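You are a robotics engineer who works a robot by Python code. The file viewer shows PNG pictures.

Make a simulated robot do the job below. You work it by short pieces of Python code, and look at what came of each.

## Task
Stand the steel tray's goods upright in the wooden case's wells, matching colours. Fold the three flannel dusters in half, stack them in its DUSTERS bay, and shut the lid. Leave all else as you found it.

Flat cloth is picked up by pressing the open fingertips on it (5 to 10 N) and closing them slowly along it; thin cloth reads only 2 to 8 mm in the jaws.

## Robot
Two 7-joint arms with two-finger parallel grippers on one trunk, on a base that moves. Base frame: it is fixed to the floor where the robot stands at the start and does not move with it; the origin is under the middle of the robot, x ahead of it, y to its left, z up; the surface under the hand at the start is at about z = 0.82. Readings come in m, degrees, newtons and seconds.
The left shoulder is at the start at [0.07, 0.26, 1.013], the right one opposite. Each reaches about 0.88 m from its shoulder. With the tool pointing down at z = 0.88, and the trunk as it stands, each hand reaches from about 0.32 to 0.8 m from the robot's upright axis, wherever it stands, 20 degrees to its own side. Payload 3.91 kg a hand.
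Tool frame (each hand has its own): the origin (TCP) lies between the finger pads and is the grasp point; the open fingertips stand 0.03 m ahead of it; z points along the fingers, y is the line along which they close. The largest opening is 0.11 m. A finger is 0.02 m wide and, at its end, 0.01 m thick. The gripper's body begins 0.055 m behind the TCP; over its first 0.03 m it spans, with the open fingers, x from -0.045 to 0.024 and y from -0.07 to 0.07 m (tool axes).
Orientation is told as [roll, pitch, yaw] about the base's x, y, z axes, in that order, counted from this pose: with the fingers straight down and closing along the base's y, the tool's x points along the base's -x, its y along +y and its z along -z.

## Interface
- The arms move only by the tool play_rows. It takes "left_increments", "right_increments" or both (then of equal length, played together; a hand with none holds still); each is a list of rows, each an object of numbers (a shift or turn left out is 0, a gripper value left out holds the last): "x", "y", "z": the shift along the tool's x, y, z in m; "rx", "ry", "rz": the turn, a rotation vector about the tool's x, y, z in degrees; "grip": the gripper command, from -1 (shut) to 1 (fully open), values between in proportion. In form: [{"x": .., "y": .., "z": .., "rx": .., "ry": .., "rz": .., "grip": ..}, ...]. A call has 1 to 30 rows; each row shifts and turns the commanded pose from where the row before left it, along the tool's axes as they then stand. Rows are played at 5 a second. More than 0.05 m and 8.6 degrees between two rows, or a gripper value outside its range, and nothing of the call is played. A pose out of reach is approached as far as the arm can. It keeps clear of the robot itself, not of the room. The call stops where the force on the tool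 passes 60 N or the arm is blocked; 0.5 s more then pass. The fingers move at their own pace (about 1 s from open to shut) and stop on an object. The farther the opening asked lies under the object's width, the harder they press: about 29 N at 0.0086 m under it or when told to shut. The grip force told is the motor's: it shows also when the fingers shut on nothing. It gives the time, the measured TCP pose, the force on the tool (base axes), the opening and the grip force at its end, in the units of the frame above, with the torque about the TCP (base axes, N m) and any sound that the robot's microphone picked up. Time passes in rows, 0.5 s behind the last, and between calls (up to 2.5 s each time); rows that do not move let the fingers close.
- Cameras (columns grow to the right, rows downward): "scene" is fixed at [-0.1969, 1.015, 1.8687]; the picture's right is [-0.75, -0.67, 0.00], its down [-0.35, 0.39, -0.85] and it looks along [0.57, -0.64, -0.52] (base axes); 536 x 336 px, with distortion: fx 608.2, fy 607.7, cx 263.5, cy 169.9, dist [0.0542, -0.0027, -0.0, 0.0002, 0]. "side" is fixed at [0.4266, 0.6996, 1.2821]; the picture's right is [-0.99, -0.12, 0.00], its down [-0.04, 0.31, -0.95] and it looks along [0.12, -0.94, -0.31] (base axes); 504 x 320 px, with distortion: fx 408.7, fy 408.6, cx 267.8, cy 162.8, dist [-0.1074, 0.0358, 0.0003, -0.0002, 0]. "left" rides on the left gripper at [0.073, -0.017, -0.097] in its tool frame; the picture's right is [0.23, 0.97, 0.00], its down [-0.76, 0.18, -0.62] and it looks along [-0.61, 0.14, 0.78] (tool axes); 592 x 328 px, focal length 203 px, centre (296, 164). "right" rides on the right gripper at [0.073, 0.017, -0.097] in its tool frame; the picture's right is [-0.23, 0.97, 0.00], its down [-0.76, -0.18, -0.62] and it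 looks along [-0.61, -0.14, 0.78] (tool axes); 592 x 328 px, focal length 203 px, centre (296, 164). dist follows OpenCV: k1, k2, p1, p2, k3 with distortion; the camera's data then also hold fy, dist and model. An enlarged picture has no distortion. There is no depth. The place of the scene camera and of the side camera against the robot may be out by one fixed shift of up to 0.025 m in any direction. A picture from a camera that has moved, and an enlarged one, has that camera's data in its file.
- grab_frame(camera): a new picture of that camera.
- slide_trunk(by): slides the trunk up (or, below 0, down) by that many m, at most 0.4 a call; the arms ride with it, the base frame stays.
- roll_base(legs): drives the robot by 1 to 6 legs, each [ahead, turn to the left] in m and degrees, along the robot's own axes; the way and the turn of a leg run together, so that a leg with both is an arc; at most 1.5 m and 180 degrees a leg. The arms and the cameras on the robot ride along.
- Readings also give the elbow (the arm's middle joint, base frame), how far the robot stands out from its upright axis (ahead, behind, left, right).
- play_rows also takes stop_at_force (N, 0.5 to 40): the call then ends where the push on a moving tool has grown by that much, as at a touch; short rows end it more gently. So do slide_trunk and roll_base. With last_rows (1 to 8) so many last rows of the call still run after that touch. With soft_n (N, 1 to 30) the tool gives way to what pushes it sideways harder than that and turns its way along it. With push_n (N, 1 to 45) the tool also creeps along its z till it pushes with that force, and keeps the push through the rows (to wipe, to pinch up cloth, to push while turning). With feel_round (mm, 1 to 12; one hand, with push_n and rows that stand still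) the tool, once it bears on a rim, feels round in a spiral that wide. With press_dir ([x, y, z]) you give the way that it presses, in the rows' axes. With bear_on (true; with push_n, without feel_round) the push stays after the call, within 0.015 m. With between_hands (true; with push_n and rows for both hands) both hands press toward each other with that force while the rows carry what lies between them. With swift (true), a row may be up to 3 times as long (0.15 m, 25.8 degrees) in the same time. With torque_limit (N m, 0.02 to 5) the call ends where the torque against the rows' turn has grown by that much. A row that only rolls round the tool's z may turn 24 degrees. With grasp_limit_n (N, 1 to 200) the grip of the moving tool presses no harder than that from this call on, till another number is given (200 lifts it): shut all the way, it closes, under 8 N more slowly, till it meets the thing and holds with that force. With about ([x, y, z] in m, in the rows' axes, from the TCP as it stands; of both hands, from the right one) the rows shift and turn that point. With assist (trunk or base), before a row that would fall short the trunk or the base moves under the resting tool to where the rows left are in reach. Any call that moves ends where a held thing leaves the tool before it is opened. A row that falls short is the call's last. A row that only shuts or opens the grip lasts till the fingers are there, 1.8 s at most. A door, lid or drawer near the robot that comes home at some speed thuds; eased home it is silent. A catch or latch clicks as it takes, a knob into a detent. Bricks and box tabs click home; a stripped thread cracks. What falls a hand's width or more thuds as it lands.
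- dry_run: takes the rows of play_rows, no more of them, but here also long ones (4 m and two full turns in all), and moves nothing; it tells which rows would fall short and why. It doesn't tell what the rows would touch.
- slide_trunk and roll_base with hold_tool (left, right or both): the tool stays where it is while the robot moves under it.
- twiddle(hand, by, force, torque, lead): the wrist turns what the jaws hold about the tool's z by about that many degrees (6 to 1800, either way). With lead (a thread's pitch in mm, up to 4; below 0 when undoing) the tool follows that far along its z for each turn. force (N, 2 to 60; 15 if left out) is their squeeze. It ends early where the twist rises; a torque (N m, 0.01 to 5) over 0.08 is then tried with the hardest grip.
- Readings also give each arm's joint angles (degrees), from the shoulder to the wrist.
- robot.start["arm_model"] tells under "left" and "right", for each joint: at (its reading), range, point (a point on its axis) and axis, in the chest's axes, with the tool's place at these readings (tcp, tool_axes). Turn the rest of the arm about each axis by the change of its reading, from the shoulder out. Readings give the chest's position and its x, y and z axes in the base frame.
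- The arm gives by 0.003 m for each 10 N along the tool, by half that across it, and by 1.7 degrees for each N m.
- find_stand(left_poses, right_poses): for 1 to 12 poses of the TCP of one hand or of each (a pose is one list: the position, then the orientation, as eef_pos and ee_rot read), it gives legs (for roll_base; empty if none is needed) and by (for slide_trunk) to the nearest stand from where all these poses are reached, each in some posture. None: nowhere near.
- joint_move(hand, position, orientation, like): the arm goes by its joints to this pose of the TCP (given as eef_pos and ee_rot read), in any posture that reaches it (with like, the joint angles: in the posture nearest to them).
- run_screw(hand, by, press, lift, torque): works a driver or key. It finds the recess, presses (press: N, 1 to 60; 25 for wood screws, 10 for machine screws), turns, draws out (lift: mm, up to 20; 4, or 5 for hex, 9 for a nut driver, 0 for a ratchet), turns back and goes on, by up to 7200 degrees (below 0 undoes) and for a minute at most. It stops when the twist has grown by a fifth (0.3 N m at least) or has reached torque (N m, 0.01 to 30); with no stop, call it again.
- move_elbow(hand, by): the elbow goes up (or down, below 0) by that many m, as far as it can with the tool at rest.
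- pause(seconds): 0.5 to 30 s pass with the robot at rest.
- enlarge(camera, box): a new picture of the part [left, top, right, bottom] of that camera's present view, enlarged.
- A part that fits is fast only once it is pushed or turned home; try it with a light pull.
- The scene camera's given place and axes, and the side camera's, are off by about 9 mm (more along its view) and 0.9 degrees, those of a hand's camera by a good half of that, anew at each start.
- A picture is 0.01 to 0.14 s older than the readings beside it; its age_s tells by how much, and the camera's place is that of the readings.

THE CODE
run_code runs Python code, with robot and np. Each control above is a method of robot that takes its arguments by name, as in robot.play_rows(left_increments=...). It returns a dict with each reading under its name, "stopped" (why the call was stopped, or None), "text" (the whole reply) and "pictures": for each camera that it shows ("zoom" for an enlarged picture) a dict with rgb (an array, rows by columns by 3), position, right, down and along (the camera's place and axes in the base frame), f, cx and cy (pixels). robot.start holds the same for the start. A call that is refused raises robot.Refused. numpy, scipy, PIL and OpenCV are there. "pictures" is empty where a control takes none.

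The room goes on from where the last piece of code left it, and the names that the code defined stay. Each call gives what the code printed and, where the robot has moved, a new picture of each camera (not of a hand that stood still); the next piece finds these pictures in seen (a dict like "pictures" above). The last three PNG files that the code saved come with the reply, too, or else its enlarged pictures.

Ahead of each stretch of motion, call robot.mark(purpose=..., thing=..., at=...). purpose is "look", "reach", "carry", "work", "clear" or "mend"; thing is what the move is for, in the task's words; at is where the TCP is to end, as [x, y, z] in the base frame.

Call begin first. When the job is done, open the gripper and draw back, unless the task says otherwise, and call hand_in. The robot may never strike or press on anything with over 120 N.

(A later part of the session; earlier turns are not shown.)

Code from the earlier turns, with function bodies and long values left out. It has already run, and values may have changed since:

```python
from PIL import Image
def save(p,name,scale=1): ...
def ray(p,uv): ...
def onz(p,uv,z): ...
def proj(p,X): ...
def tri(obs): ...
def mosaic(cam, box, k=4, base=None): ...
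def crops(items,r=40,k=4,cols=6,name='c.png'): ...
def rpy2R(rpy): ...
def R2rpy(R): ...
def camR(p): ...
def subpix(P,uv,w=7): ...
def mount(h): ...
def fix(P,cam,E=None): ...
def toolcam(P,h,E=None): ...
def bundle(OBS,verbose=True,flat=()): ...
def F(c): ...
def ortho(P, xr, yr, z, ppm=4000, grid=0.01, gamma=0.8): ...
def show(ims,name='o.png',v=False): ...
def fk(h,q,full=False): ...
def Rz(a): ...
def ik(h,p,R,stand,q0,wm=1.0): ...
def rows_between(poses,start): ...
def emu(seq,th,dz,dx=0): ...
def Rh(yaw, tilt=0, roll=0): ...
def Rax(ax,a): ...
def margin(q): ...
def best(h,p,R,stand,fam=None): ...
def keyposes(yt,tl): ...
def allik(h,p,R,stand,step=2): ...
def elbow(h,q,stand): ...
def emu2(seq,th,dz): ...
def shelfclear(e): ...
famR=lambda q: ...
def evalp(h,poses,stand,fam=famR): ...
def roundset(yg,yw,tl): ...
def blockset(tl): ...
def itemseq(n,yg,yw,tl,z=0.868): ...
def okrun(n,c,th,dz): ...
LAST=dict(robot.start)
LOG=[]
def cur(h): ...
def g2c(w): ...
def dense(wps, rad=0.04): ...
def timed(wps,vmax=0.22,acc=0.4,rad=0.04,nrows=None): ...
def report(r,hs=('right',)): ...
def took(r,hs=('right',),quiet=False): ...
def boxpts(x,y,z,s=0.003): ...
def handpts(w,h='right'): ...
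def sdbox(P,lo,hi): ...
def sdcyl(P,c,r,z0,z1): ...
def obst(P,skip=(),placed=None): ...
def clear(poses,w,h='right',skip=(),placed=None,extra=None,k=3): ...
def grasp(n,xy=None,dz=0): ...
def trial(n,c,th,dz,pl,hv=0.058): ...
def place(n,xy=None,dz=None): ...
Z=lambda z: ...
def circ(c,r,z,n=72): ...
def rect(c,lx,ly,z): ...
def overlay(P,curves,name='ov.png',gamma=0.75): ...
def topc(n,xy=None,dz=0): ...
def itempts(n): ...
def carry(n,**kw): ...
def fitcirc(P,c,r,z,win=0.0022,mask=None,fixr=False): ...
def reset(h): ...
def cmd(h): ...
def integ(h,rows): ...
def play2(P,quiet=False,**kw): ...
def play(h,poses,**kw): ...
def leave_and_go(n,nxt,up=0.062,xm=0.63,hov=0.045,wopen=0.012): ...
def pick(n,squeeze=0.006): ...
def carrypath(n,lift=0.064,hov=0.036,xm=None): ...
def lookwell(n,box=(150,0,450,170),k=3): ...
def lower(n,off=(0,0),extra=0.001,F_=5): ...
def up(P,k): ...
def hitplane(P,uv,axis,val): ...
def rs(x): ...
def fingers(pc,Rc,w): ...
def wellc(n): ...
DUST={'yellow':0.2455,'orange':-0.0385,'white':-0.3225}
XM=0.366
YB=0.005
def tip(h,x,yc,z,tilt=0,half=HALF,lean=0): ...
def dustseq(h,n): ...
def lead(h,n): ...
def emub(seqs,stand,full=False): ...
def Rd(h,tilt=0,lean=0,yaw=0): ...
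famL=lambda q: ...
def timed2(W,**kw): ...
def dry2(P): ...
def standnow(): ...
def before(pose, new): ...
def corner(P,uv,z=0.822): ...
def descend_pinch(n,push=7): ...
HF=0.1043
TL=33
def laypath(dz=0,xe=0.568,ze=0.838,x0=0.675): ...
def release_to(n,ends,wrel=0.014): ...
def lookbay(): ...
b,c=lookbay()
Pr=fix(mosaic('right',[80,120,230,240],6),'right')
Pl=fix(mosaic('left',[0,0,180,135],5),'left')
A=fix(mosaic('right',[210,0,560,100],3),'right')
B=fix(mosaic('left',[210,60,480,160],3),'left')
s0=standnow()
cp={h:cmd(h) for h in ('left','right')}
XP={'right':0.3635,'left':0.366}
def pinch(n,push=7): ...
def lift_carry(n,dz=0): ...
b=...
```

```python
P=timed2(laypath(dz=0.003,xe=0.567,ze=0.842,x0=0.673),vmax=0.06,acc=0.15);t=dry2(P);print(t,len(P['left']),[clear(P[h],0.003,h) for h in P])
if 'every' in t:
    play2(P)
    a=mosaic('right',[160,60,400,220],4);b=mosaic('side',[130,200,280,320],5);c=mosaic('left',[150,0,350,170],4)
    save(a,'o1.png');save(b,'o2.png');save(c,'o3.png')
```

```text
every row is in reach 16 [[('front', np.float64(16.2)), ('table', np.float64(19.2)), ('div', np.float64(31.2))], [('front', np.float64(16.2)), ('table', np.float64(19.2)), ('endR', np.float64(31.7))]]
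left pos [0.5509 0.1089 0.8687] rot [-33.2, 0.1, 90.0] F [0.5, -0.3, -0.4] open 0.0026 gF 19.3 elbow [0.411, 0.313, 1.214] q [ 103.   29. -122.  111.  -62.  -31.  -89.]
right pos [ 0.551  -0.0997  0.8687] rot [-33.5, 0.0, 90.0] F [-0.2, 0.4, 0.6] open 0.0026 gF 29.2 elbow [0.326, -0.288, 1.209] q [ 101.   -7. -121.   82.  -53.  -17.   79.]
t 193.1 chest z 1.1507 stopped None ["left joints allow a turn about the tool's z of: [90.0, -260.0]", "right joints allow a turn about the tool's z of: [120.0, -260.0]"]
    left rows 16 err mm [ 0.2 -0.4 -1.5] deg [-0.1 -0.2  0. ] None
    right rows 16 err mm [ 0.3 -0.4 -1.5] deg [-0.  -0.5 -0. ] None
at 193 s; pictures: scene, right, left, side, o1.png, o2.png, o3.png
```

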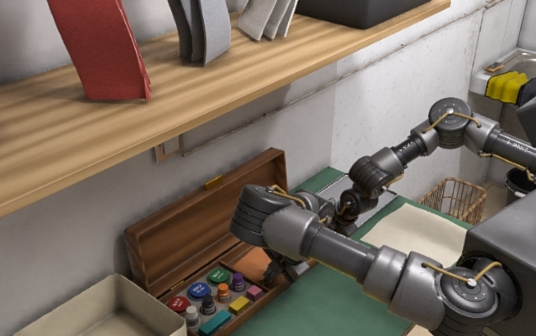

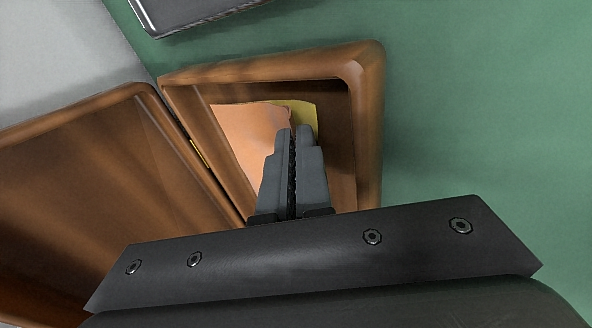

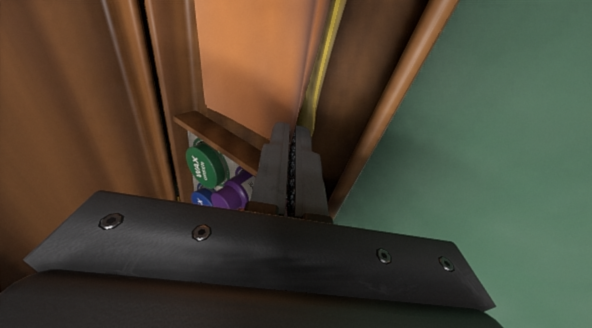

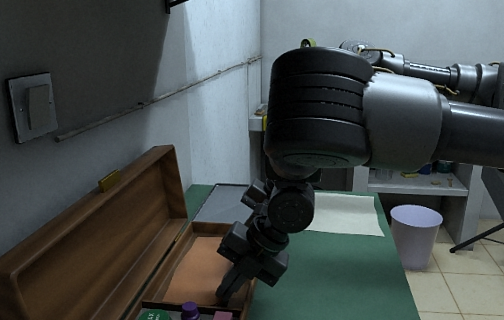

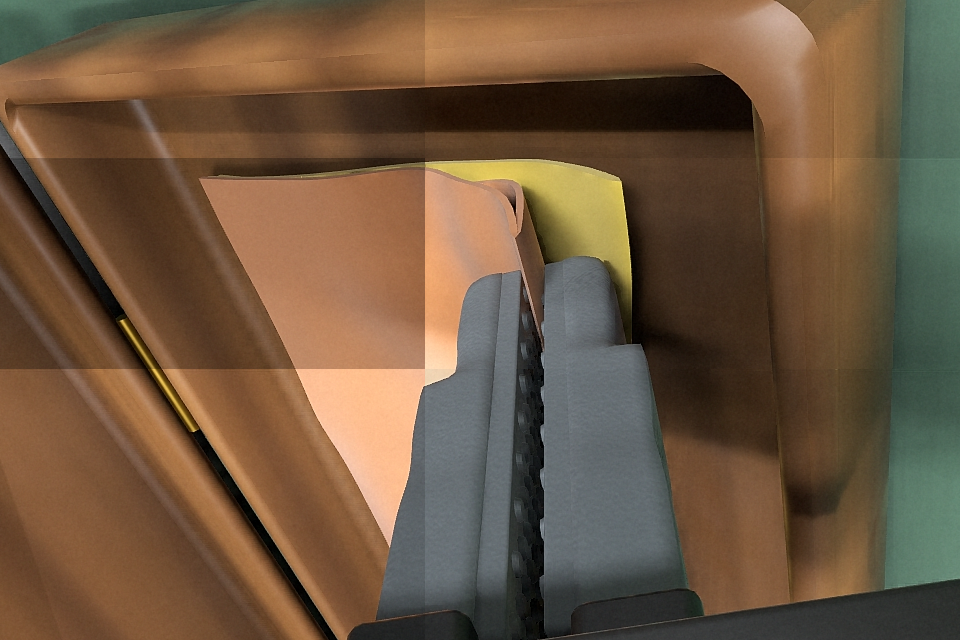

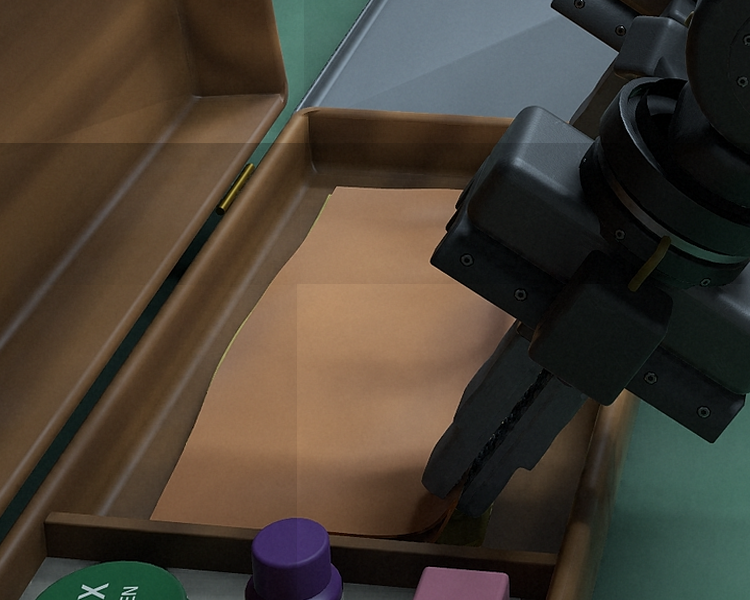

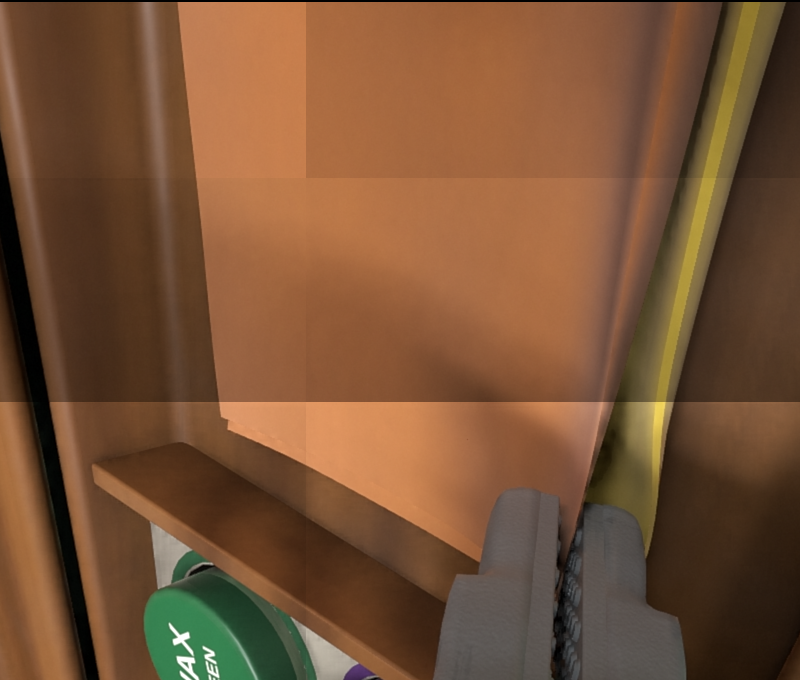

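```python
DUST['white']=-0.3232
r=release_to('orange',{h:tip(h,0.385,DUST['white']+0.01,0.89) for h in ('left','right')})
b,c=lookbay()
```

```text
every row is in reach 23 [[('front', np.float64(10.5)), ('table', np.float64(15.7)), ('front', np.float64(51.2))], [('front', np.float64(10.6)), ('table', np.float64(15.7)), ('front', np.float64(51.1))]]
left pos [ 0.3844 -0.2095  0.9192] rot [-0.3, -0.3, 89.9] F [0.2, -0.3, 0.1] open 0.0504 gF 0.2 elbow [0.359, 0.023, 1.241] q [ 106.  -17. -108.   76.  -71.   20.  -76.]
right pos [ 0.3855 -0.4179  0.918 ] rot [-0.5, 0.0, 90.0] F [0.1, 0.3, 0.4] open 0.0504 gF 0.0 elbow [0.203, -0.548, 1.27] q [ 115.   37. -126.  106.  -65.   14.   55.]
t 198.6 chest z 1.1504 stopped None ["left joints allow a turn about the tool's z of: [110.0, -250.0]", "right joints allow a turn about the tool's z of: [120.0, -230.0]"]
    left rows 23 err mm [-0.6 -0.3 -0.8] deg [ 0.3 -0.3 -0.1] None
    right rows 23 err mm [ 0.5 -0.7 -2. ] deg [-0.  -0.5  0. ] None
at 199 s; pictures: scene, right, left, side, o2.png, o3.png
```

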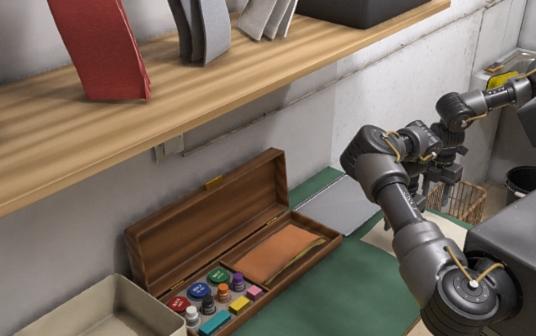

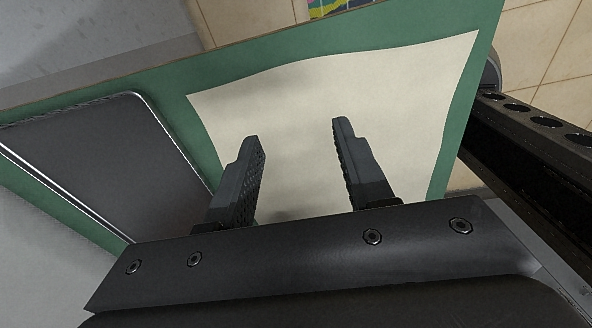

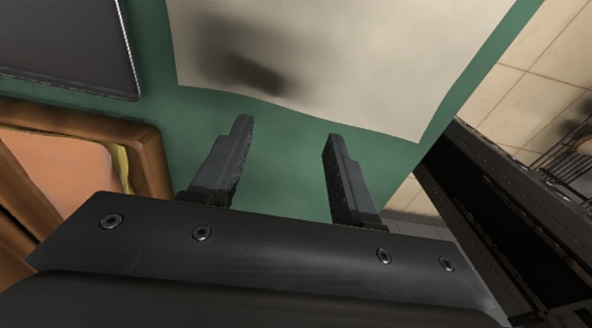

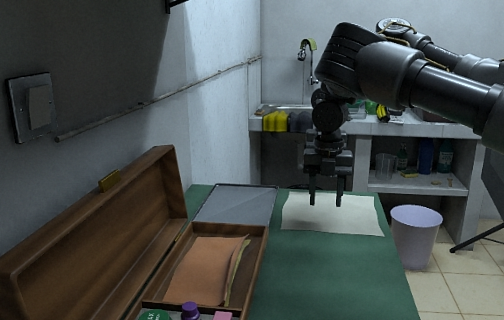

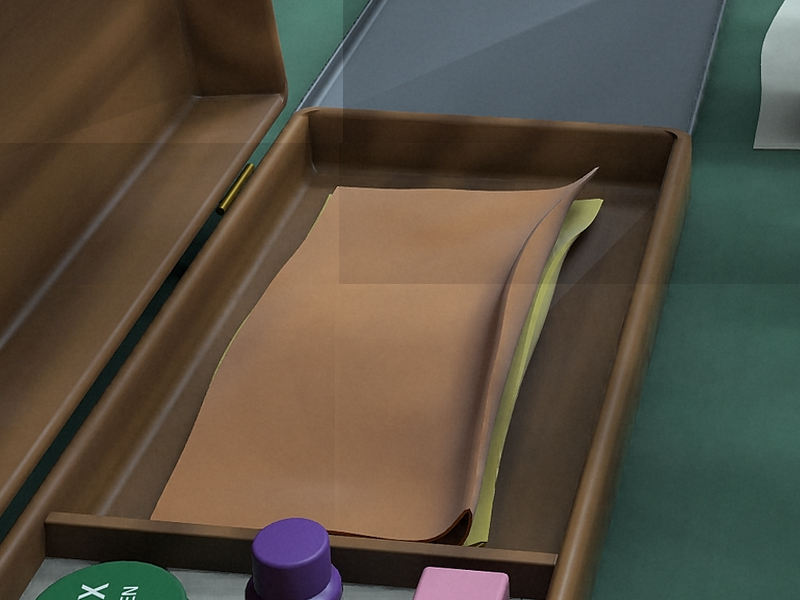

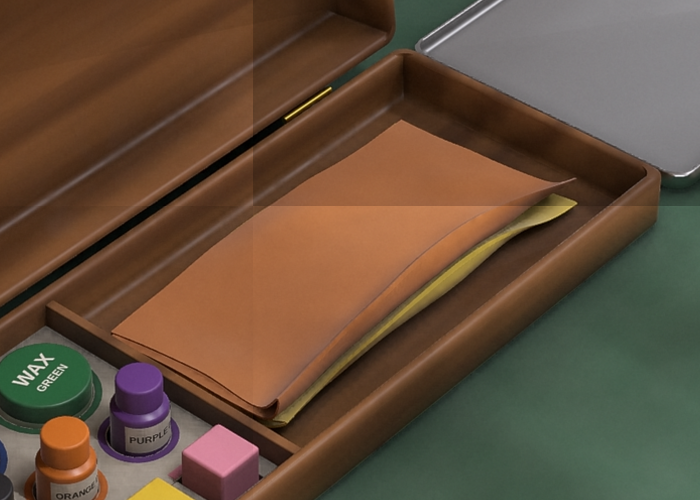

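```python
print('orange R tip',tri([(b,(598,168)),(c,(577,179))]));print('orange L tip',tri([(b,(470,510)),(c,(276,400))]))
print('yellow R tip',tri([(b,(602,200)),(c,(576,201))]));print('orange far R',tri([(b,(336,187)),(c,(402,120))]))
A=fix(mosaic('right',[170,10,500,120],3),'right');B=fix(mosaic('left',[160,60,450,160],3),'left')
print('R',corner(A,((187-170)*3,(95-10)*3)),corner(A,((479-170)*3,(30-10)*3)));print('L',corner(B,((178-160)*3,(85-60)*3)),corner(B,((419-160)*3,(143-60)*3)))
Pl=fix(mosaic('left',[0,100,180,220],5),'left');overlay(Pl,[],'o1.png',0.7);None
```

```text
orange R tip (array([ 0.5536, -0.1223,  0.8468]), array([0.0001, 0.0001]))
orange L tip (array([0.5557, 0.1307, 0.8519]), array([0.0001, 0.0001]))
yellow R tip (array([ 0.552 , -0.1209,  0.8322]), array([0.0007, 0.0007]))
orange far R (array([ 0.6755, -0.1192,  0.8304]), array([0.0002, 0.0002]))
R [ 0.4859 -0.4486  0.822 ] [ 0.235  -0.4417  0.822 ]
L [ 0.4903 -0.199   0.822 ] [ 0.2398 -0.1924  0.822 ]
at 199 s; pictures: o1.png
```

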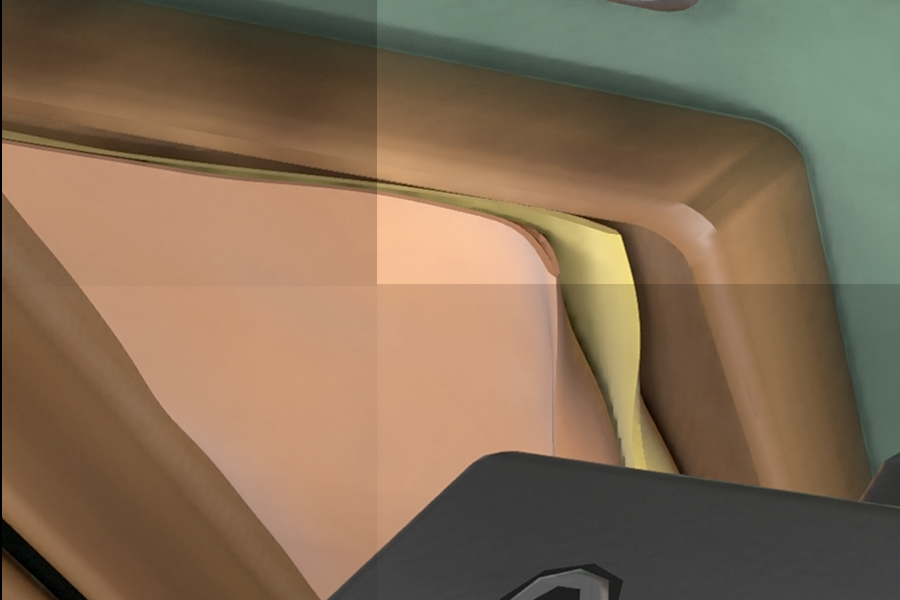

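```python
DUST['white']=-0.3237;XP={'right':0.3638,'left':0.3662}
if pinch('white') and min(LAST['left_opening'],LAST['right_opening'])>0.0015:
    A=fix(mosaic('right',[130,60,500,170],2),'right');B=fix(mosaic('left',[100,100,470,210],2),'left')
    show([A['rgb'],B['rgb']],'o1.png')
```

```text
every row is in reach
left pos [ 0.3665 -0.2196  0.8536] rot [0.0, 0.0, 89.9] F [0.2, 0.1, 0.0] open 0.0504 gF 0.1 elbow [0.359, 0.007, 1.195] q [  99.  -19. -112.   75.  -68.   15.  -74.]
right pos [ 0.3642 -0.4283  0.8529] rot [-0.4, 0.0, 90.0] F [0.1, 0.3, 0.4] open 0.0504 gF 0.0 elbow [0.201, -0.568, 1.22] q [ 106.   40. -124.  107.  -64.    5.   54.]
t 200.1 chest z 1.1508 stopped None ["left joints allow a turn about the tool's z of: [80.0, -250.0]", "right joints allow a turn about the tool's z of: [120.0, -230.0]"]
    left rows 5 err mm [ 0.3  0.1 -0.4] deg [ 0.   0.  -0.1] None
    right rows 5 err mm [ 0.4 -0.6 -1.1] deg [-0.  -0.4  0. ] None
left pos [ 0.3664 -0.2197  0.8517] rot [0.0, 0.1, 89.9] F [0.7, -0.4, 6.0] open 0.0504 gF 0.1 elbow [0.359, 0.007, 1.193] q [  99.  -19. -112.   75.  -68.   14.  -74.]
right pos [ 0.3641 -0.4281  0.8516] rot [-0.4, 0.2, 90.0] F [0.2, -0.4, 9.2] open 0.0502 gF 0.1 elbow [0.202, -0.567, 1.218] q [ 106.   40. -124.  107.  -64.    4.   53.]
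t 201.3 chest z 1.1508 stopped None ["left joints allow a turn about the tool's z of: [110.0, -250.0]", "right joints allow a turn about the tool's z of: [120.0, -230.0]"]
left pos [ 0.3659 -0.2195  0.8517] rot [-0.1, 0.4, 90.0] F [-0.7, 0.0, 6.5] open 0.0031 gF 4.4 elbow [0.36, 0.008, 1.193] q [  99.  -19. -112.   75.  -68.   14.  -74.]
right pos [ 0.3632 -0.4274  0.8515] rot [-0.1, 0.2, 89.9] F [-2.0, 1.3, 7.1] open 0.0081 gF 3.5 elbow [0.202, -0.567, 1.217] q [ 106.   40. -124.  107.  -64.    5.   53.]
t 209.9 chest z 1.1508 stopped None ["left joints allow a turn about the tool's z of: [110.0, -250.0]", "right joints allow a turn about the tool's z of: [120.0, -230.0]"]
at 210 s; pictures: scene, right, left, side, o1.png
```

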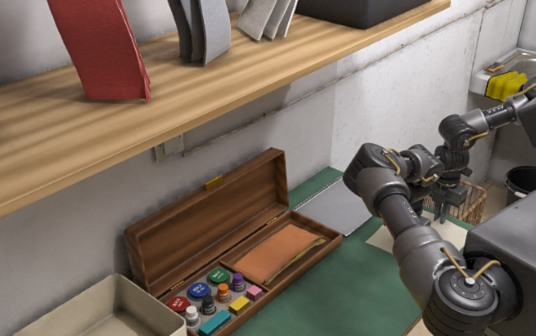

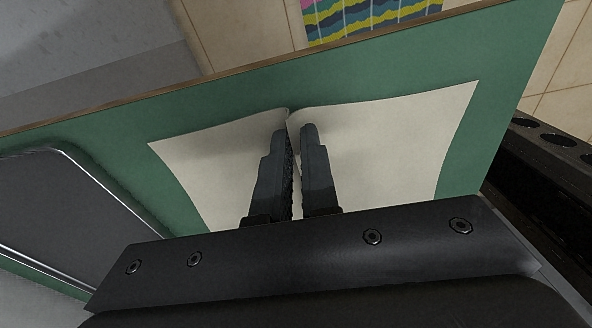

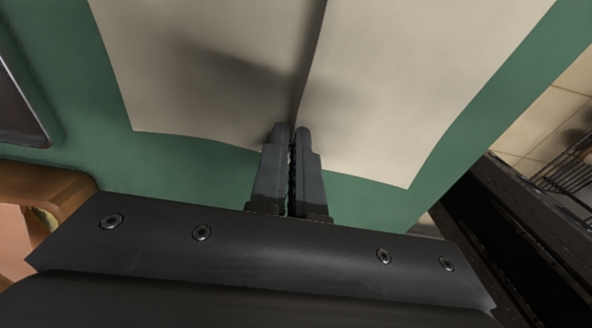

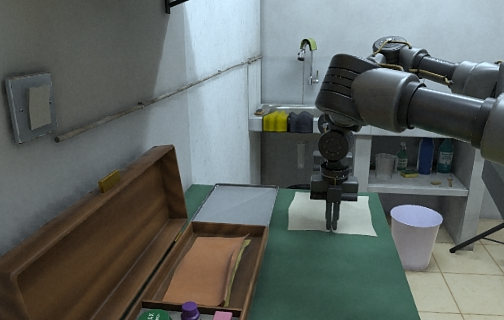

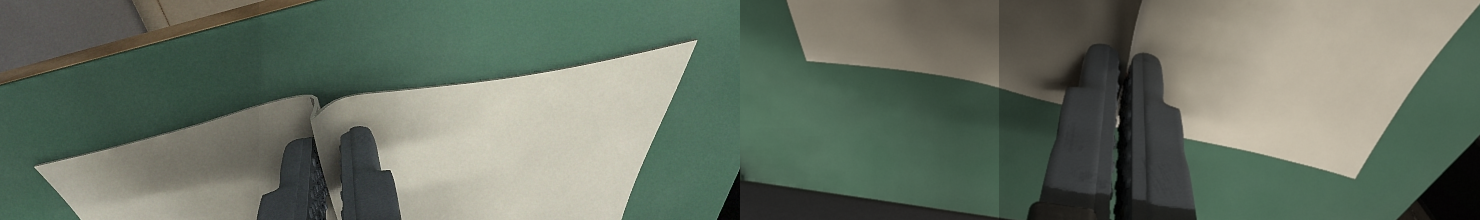

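```python
print(LOG[-1]['text'][-400:])
rows=[{'grip':-1}]+[{}]*2
r=took(robot.play_rows(left_increments=rows,right_increments=rows,push_n=6),('left','right'));reset('left');reset('right')
A=fix(mosaic('right',[130,60,500,170],3),'right');B=fix(mosaic('left',[100,100,470,210],3),'left')
show([A['rgb'],B['rgb']],'o1.png',True)
```

```text
1.217]
left joints allow a turn about the tool's z of: [110.0, -250.0]
right joints allow a turn about the tool's z of: [120.0, -230.0]
trunk travel left (down, up): [-0.661, 0.279]
robot x, y, heading: [-0.0688, -0.0203, -10.7]
stands out: [0.56, 0.28, 0.33, 0.57]
chest position: [-0.0703, -0.0207, 1.1508]
chest axes: [[0.9824, -0.1865, 0.0013], [0.1866, 0.9824, -0.0004], [-0.0012, 0.0006, 1.0]]
left pos [ 0.3659 -0.2196  0.8517] rot [-0.1, 0.4, 90.0] F [-0.9, 0.6, 7.3] open 0.0031 gF 4.4 elbow [0.36, 0.008, 1.193] q [  99.  -19. -112.   75.  -68.   14.  -74.]
right pos [ 0.3627 -0.4272  0.8515] rot [0.0, 0.2, 89.9] F [-2.1, 0.2, 4.5] open 0.0026 gF 20.3 elbow [0.203, -0.566, 1.217] q [ 106.   40. -124.  107.  -64.    5.   54.]
t 210.7 chest z 1.1508 stopped None ["left joints allow a turn about the tool's z of: [110.0, -250.0]", "right joints allow a turn about the tool's z of: [120.0, -230.0]"]
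at 211 s; pictures: scene, right, side, o1.png
```

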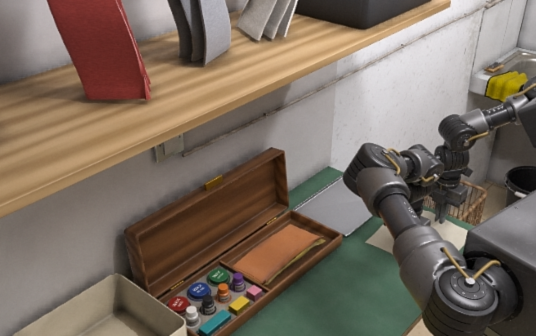

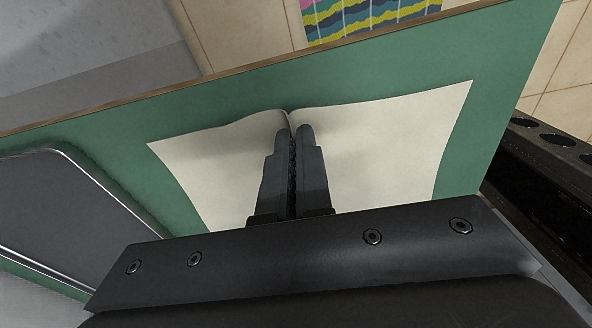

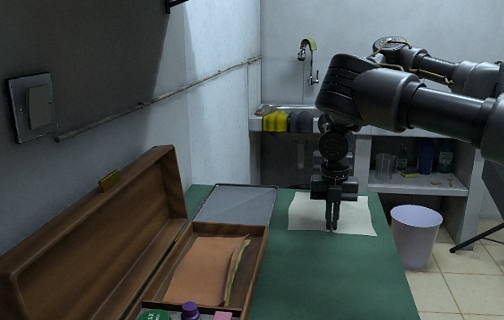

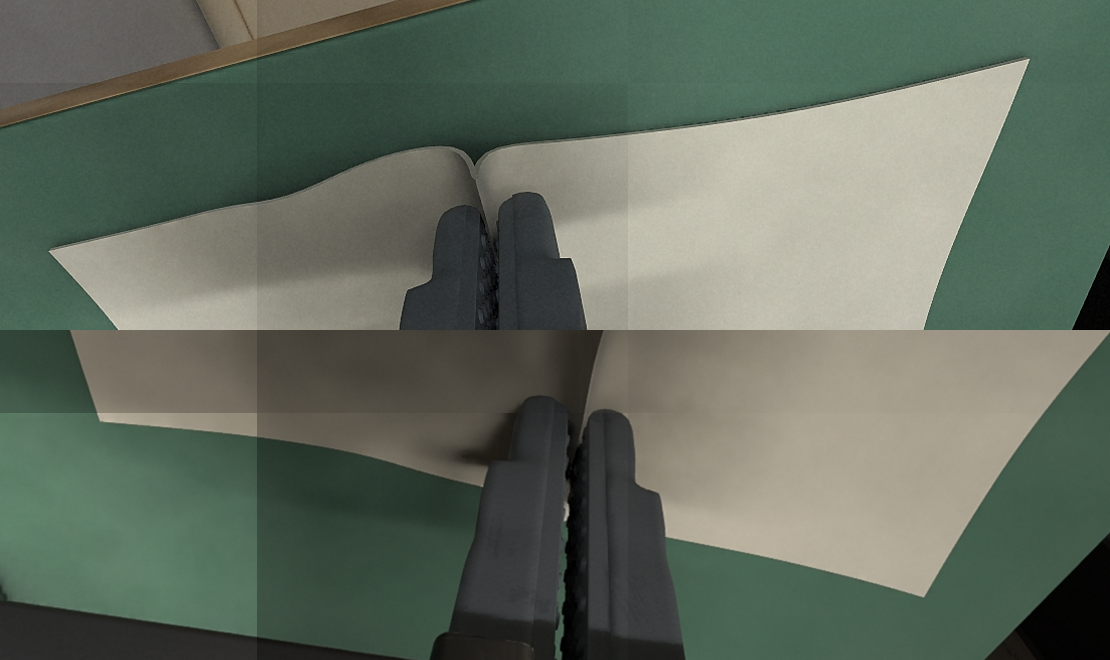

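```python
r=took(robot.play_rows(left_increments=[{'grip':-1}],grasp_limit_n=200),('left',));reset('left')
print(corner(A,(50,250)),corner(A,(1029,59)),corner(B,(100,91)),corner(B,(924,267)))
```

```text
left pos [ 0.3659 -0.2196  0.8517] rot [-0.1, 0.4, 90.0] F [-0.8, 0.5, 6.5] open 0.0031 gF 4.8 elbow [0.36, 0.008, 1.193] q [  99.  -19. -112.   75.  -68.   14.  -74.]
t 211.0 chest z 1.1508 stopped None ["left joints allow a turn about the tool's z of: [110.0, -250.0]"]
[ 0.4679 -0.4488  0.822 ] [ 0.2535 -0.442   0.822 ] [ 0.4725 -0.201   0.822 ] [ 0.258  -0.1924  0.822 ]
at 211 s; pictures: scene, side
```

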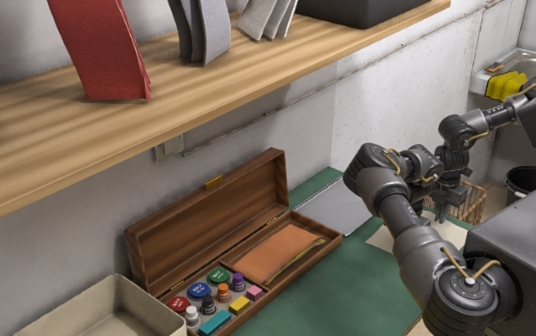

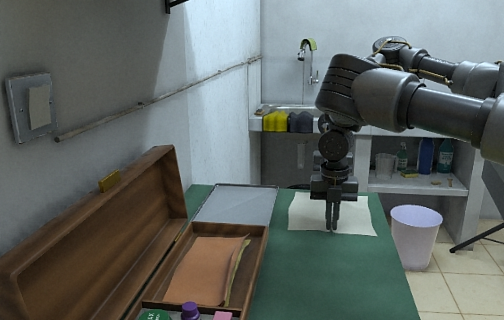

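```python
HF=0.1039
W={h:[(*cmd(h),None),(*tip(h,0.365,DUST['white'],0.875,0,HF),None)] for h in ('left','right')}
P=timed2(W,vmax=0.1,acc=0.2)
robot.mark(purpose='work',thing='white flannel duster',at=tip('right',0.365,DUST['white'],0.985,0,HF)[0].tolist())
r=play2(P)
```

```text
left pos [ 0.3653 -0.22    0.902 ] rot [-0.1, -0.2, 90.0] F [0.1, -0.6, 0.0] open 0.0029 gF 4.7 elbow [0.355, 0.011, 1.228] q [ 104.  -19. -108.   77.  -71.   18.  -73.]
right pos [ 0.3665 -0.4283  0.9026] rot [-0.1, 0.1, 89.9] F [0.1, 0.7, 0.1] open 0.0026 gF 21.2 elbow [0.191, -0.568, 1.247] q [ 112.   41. -122.  108.  -69.   10.   54.]
t 212.5 chest z 1.1508 stopped None ["left joints allow a turn about the tool's z of: [100.0, -250.0]", "right joints allow a turn about the tool's z of: [120.0, -230.0]"]
    left rows 5 err mm [ 0.3 -0.2 -3. ] deg [ 0.2 -0.1 -0. ] None
    right rows 5 err mm [ 1.5 -0.7 -2.4] deg [-0.1 -0.1 -0.1] None
at 212 s; pictures: scene, right, left, side
```

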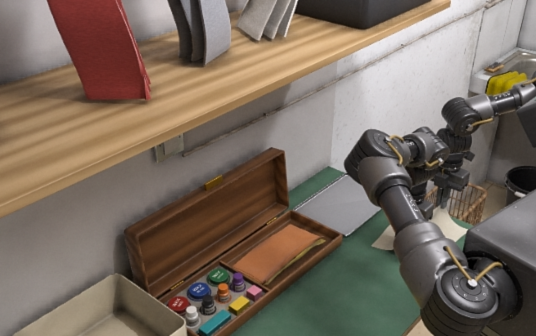

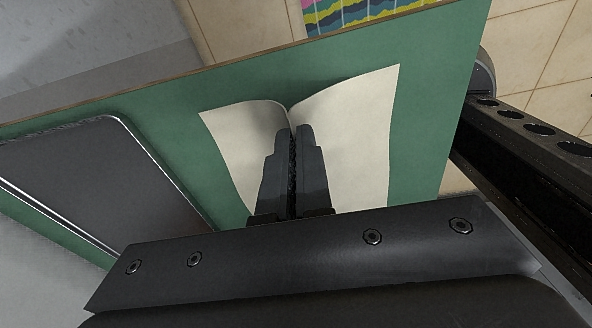

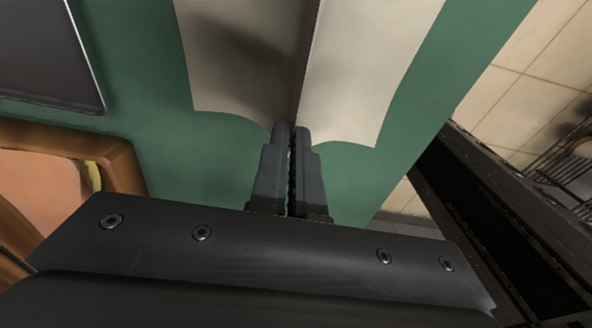

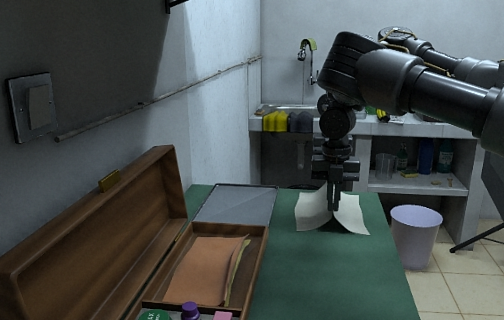

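```python
if lift_carry('white',dz=0.003):
    a=mosaic('right',[200,20,420,200],3);b=mosaic('side',[120,170,300,320],4)
    save(a,'o1.png');save(b,'o2.png')
```

```text
every row is in reach 28 [[('lid', np.float64(46.5)), ('tab', np.float64(70.8))], [('lid', np.float64(35.0)), ('wall', np.float64(106.0))]]
left pos [0.6593 0.1081 1.0018] rot [-32.9, -0.3, 90.2] F [0.4, -0.5, -0.7] open 0.0029 gF 4.3 elbow [0.393, 0.295, 1.292] q [ 116.   25. -123.   88.  -60.   -7. -107.]
right pos [ 0.6584 -0.0987  1.0027] rot [-32.9, -0.2, 90.2] F [-0.3, 0.6, 0.6] open 0.0026 gF 20.7 elbow [0.313, -0.227, 1.245] q [ 108.  -16. -121.   45.  -55.   11.   59.]
t 218.6 chest z 1.1503 stopped None ["left joints allow a turn about the tool's z of: [70.0, -290.0]", "right joints allow a turn about the tool's z of: [250.0, -250.0]"]
    left rows 28 err mm [ 0.6 -0.8 -0.4] deg [0.3 0.1 0.2] None
    right rows 28 err mm [-0.3  0.2  0.5] deg [0.2 0.1 0.2] None
at 219 s; pictures: scene, right, left, side, o1.png, o2.png
```

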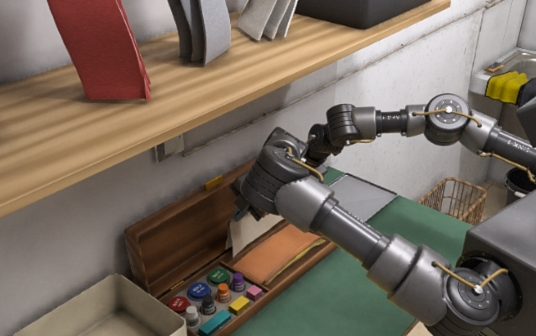

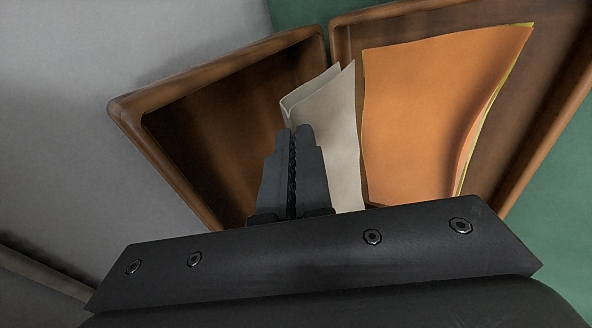

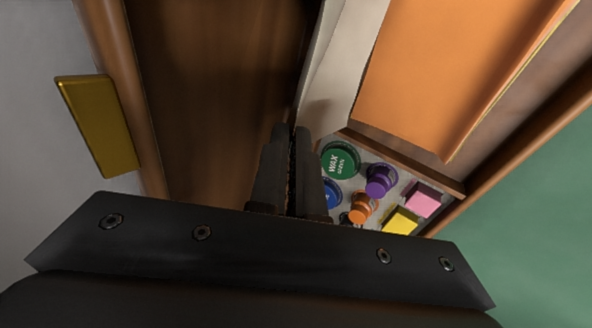

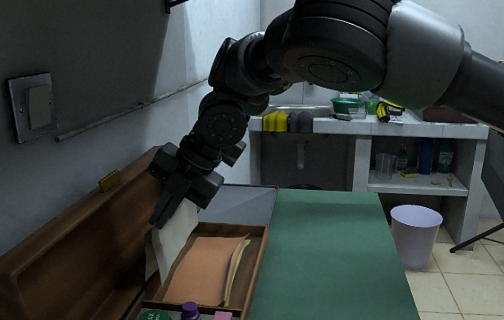

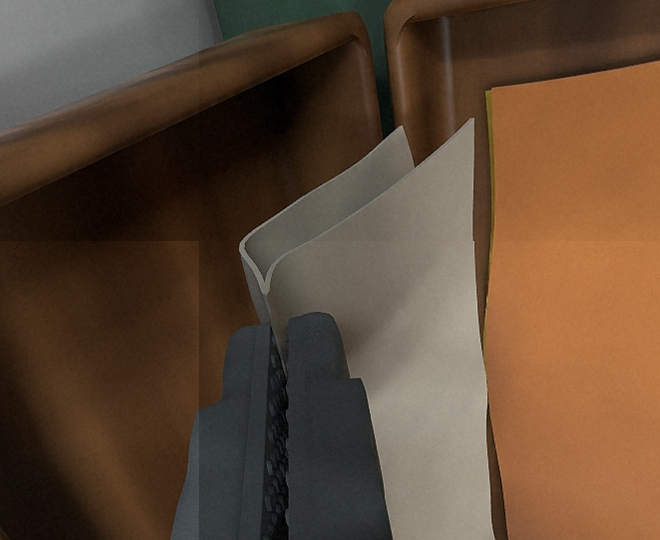

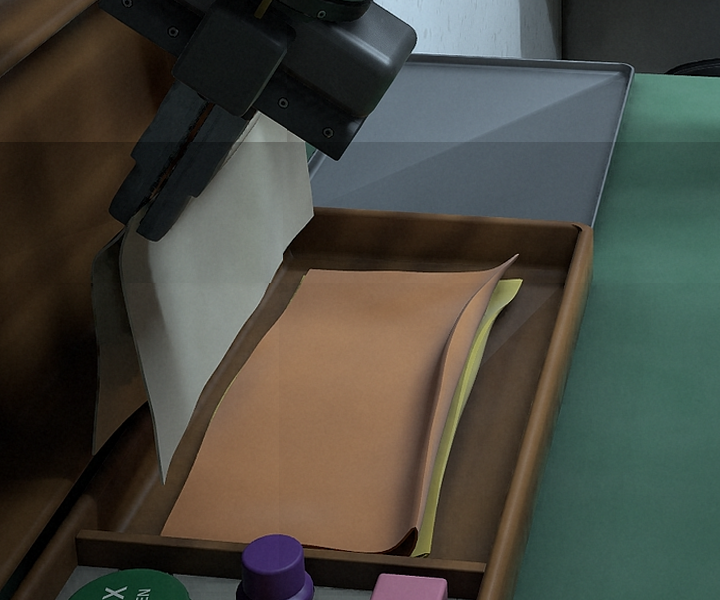

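```python
A=fix(a,'right');B=fix(b,'side');C=fix(mosaic('scene',[210,200,300,275],6),'scene');save(C,'o1.png',1.5)
L_=fix(mosaic('left',[280,0,420,160],4),'left');save(L_,'o2.png')
for uv in ((473,118),(402,126)): print('R',[hitplane(A,uv,2,z) for z in (0.865,0.873)])
for uv in ((164,485),(93,455)): print('S',[hitplane(B,uv,2,z) for z in (0.865,0.873)])
print(tri([(B,(164,485)),(fix(seen['left'],'left'),(346,127))]))
```

```text
R [array([ 0.67  , -0.1156,  0.865 ]), array([ 0.6671, -0.1178,  0.873 ])]
R [array([ 0.6948, -0.1152,  0.865 ]), array([ 0.6909, -0.1174,  0.873 ])]
S [array([0.6637, 0.1326, 0.865 ]), array([0.6591, 0.1433, 0.873 ])]
S [array([0.7022, 0.1159, 0.865 ]), array([0.6968, 0.1269, 0.873 ])]
(array([0.6646, 0.1333, 0.8657]), array([0.0011, 0.0011]))
at 220 s; pictures: o1.png, o2.png
```

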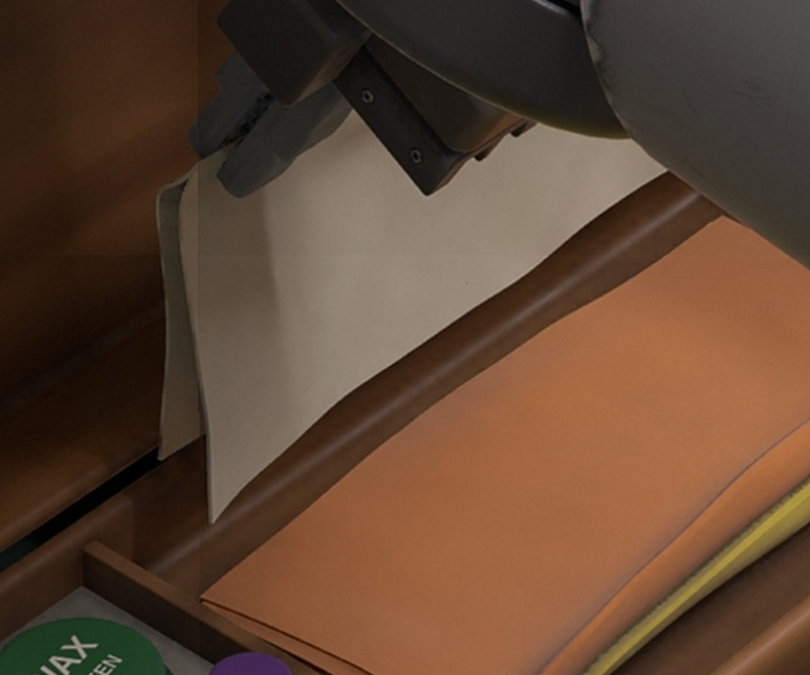

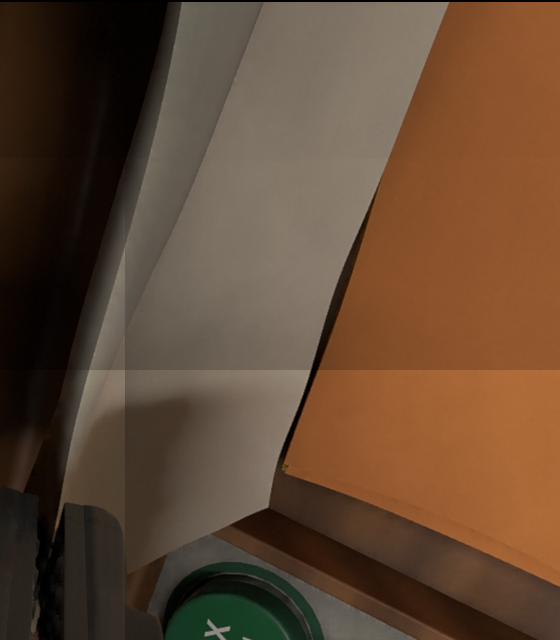

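```python
pts=[(0.669,0.958),(0.682,0.947),(0.681,0.9405),(0.652,0.932),(0.63,0.914)]
W={h:[(*cmd(h),None)]+[(*tip(h,x,YB,z,TL,HF),None,0.008) for x,z in pts] for h in ('left','right')}
P=timed2(W,vmax=0.04,acc=0.1);t=dry2(P);print(t,len(P['left']),[clear(P[h],0.003,h) for h in P])
if 'every' in t:
    play2(P)
    a=mosaic('right',[200,40,420,200],3);b=mosaic('side',[130,200,280,320],5);c=mosaic('scene',[210,210,310,295],6)
    save(a,'o1.png');save(b,'o2.png');save(c,'o3.png')
```

```text
every row is in reach 13 [[('lid', np.float64(45.7)), ('tab', np.float64(59.8)), ('div', np.float64(63.1))], [('lid', np.float64(32.1)), ('endR', np.float64(60.4)), ('back', np.float64(81.3))]]
left pos [0.6144 0.1091 0.9389] rot [-33.0, -0.2, 90.1] F [0.4, -0.8, -0.6] open 0.0029 gF 4.3 elbow [0.399, 0.306, 1.267] q [ 112.   27. -125.  100.  -58.  -17.  -99.]
right pos [ 0.6139 -0.0994  0.9395] rot [-33.2, -0.1, 90.2] F [0.1, 0.9, 0.8] open 0.0026 gF 20.6 elbow [0.321, -0.268, 1.234] q [ 105.  -10. -119.   65.  -54.   -4.   68.]
t 223.5 chest z 1.1506 stopped None ["left joints allow a turn about the tool's z of: [80.0, -280.0]", "right joints allow a turn about the tool's z of: [270.0, -260.0]"]
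    left rows 13 err mm [ 0.7  0.2 -0.3] deg [0.2 0.  0.1] None
    right rows 13 err mm [ 0.2 -0.5  0.3] deg [ 0.1 -0.2  0.2] None
at 224 s; pictures: scene, right, left, side, o1.png, o2.png, o3.png
```

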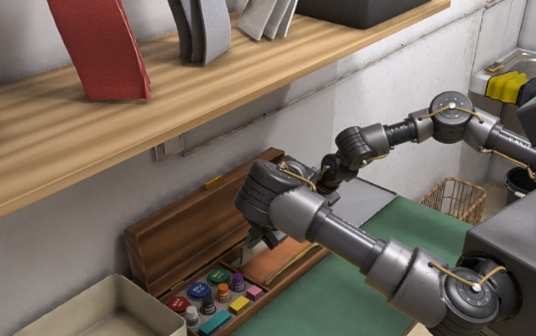

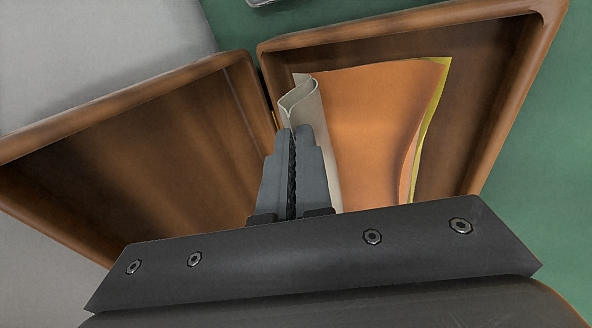

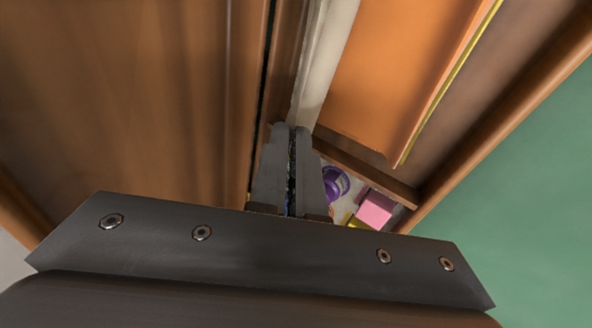

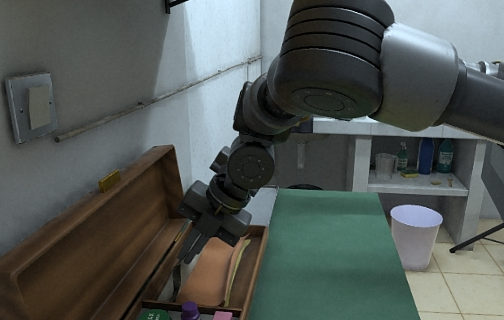

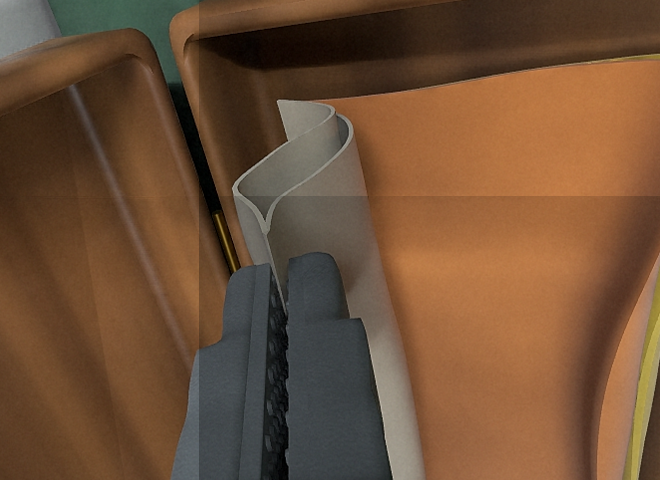

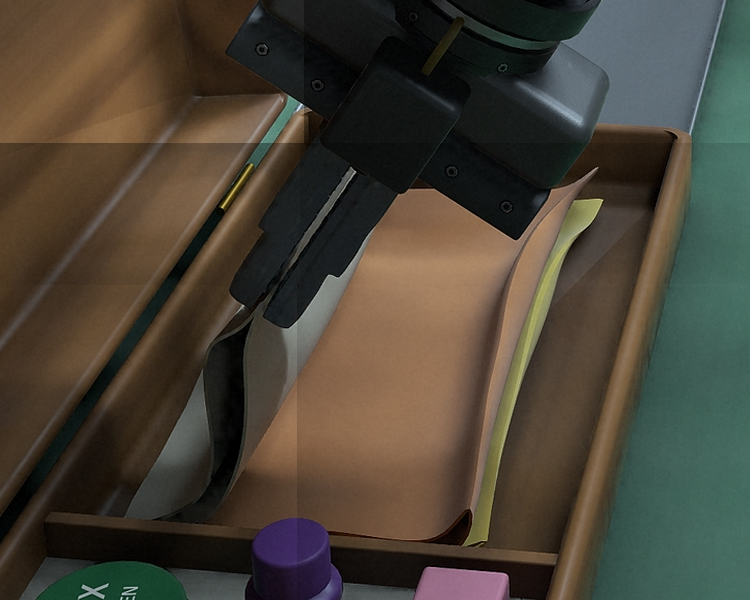

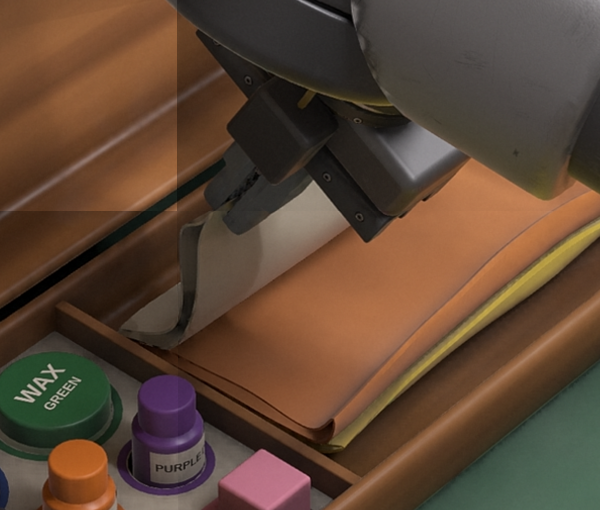

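```python
pts=[(0.61,0.893),(0.577,0.857),(0.567,0.8455)]
W={h:[(*cmd(h),None)]+[(*tip(h,x,YB,z,TL,HF),None,0.02) for x,z in pts] for h in ('left','right')}
P=timed2(W,vmax=0.06,acc=0.15);t=dry2(P);print(t,len(P['left']),[clear(P[h],0.003,h) for h in P])
if 'every' in t:
    play2(P)
    a=mosaic('right',[160,60,400,220],4);b=mosaic('side',[130,200,280,320],5);c=mosaic('left',[150,0,370,170],4)
    save(a,'o1.png');save(b,'o2.png');save(c,'o3.png')
```

```text
every row is in reach 9 [[('front', np.float64(16.5)), ('table', np.float64(19.7)), ('div', np.float64(31.6))], [('front', np.float64(16.5)), ('table', np.float64(19.7)), ('endR', np.float64(32.1))]]
left pos [0.5508 0.1091 0.8707] rot [-33.1, -0.2, 90.1] F [0.7, -0.8, -0.5] open 0.0029 gF 3.9 elbow [0.411, 0.31, 1.22] q [ 104.   28. -124.  111.  -61.  -31.  -89.]
right pos [ 0.551  -0.0991  0.8699] rot [-33.2, -0.1, 90.2] F [-0.1, 0.9, 0.6] open 0.0026 gF 21.1 elbow [0.327, -0.292, 1.204] q [ 100.   -6. -119.   82.  -54.  -18.   78.]
t 225.9 chest z 1.1507 stopped None ["left joints allow a turn about the tool's z of: [90.0, -260.0]", "right joints allow a turn about the tool's z of: [120.0, -260.0]"]
    left rows 9 err mm [0.1 0.2 0. ] deg [ 0.2 -0.1  0.1] None
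    right rows 9 err mm [ 0.3 -0.2 -0.8] deg [ 0.1 -0.2  0.2] None
at 226 s; pictures: scene, right, left, side, o1.png, o2.png, o3.png
```

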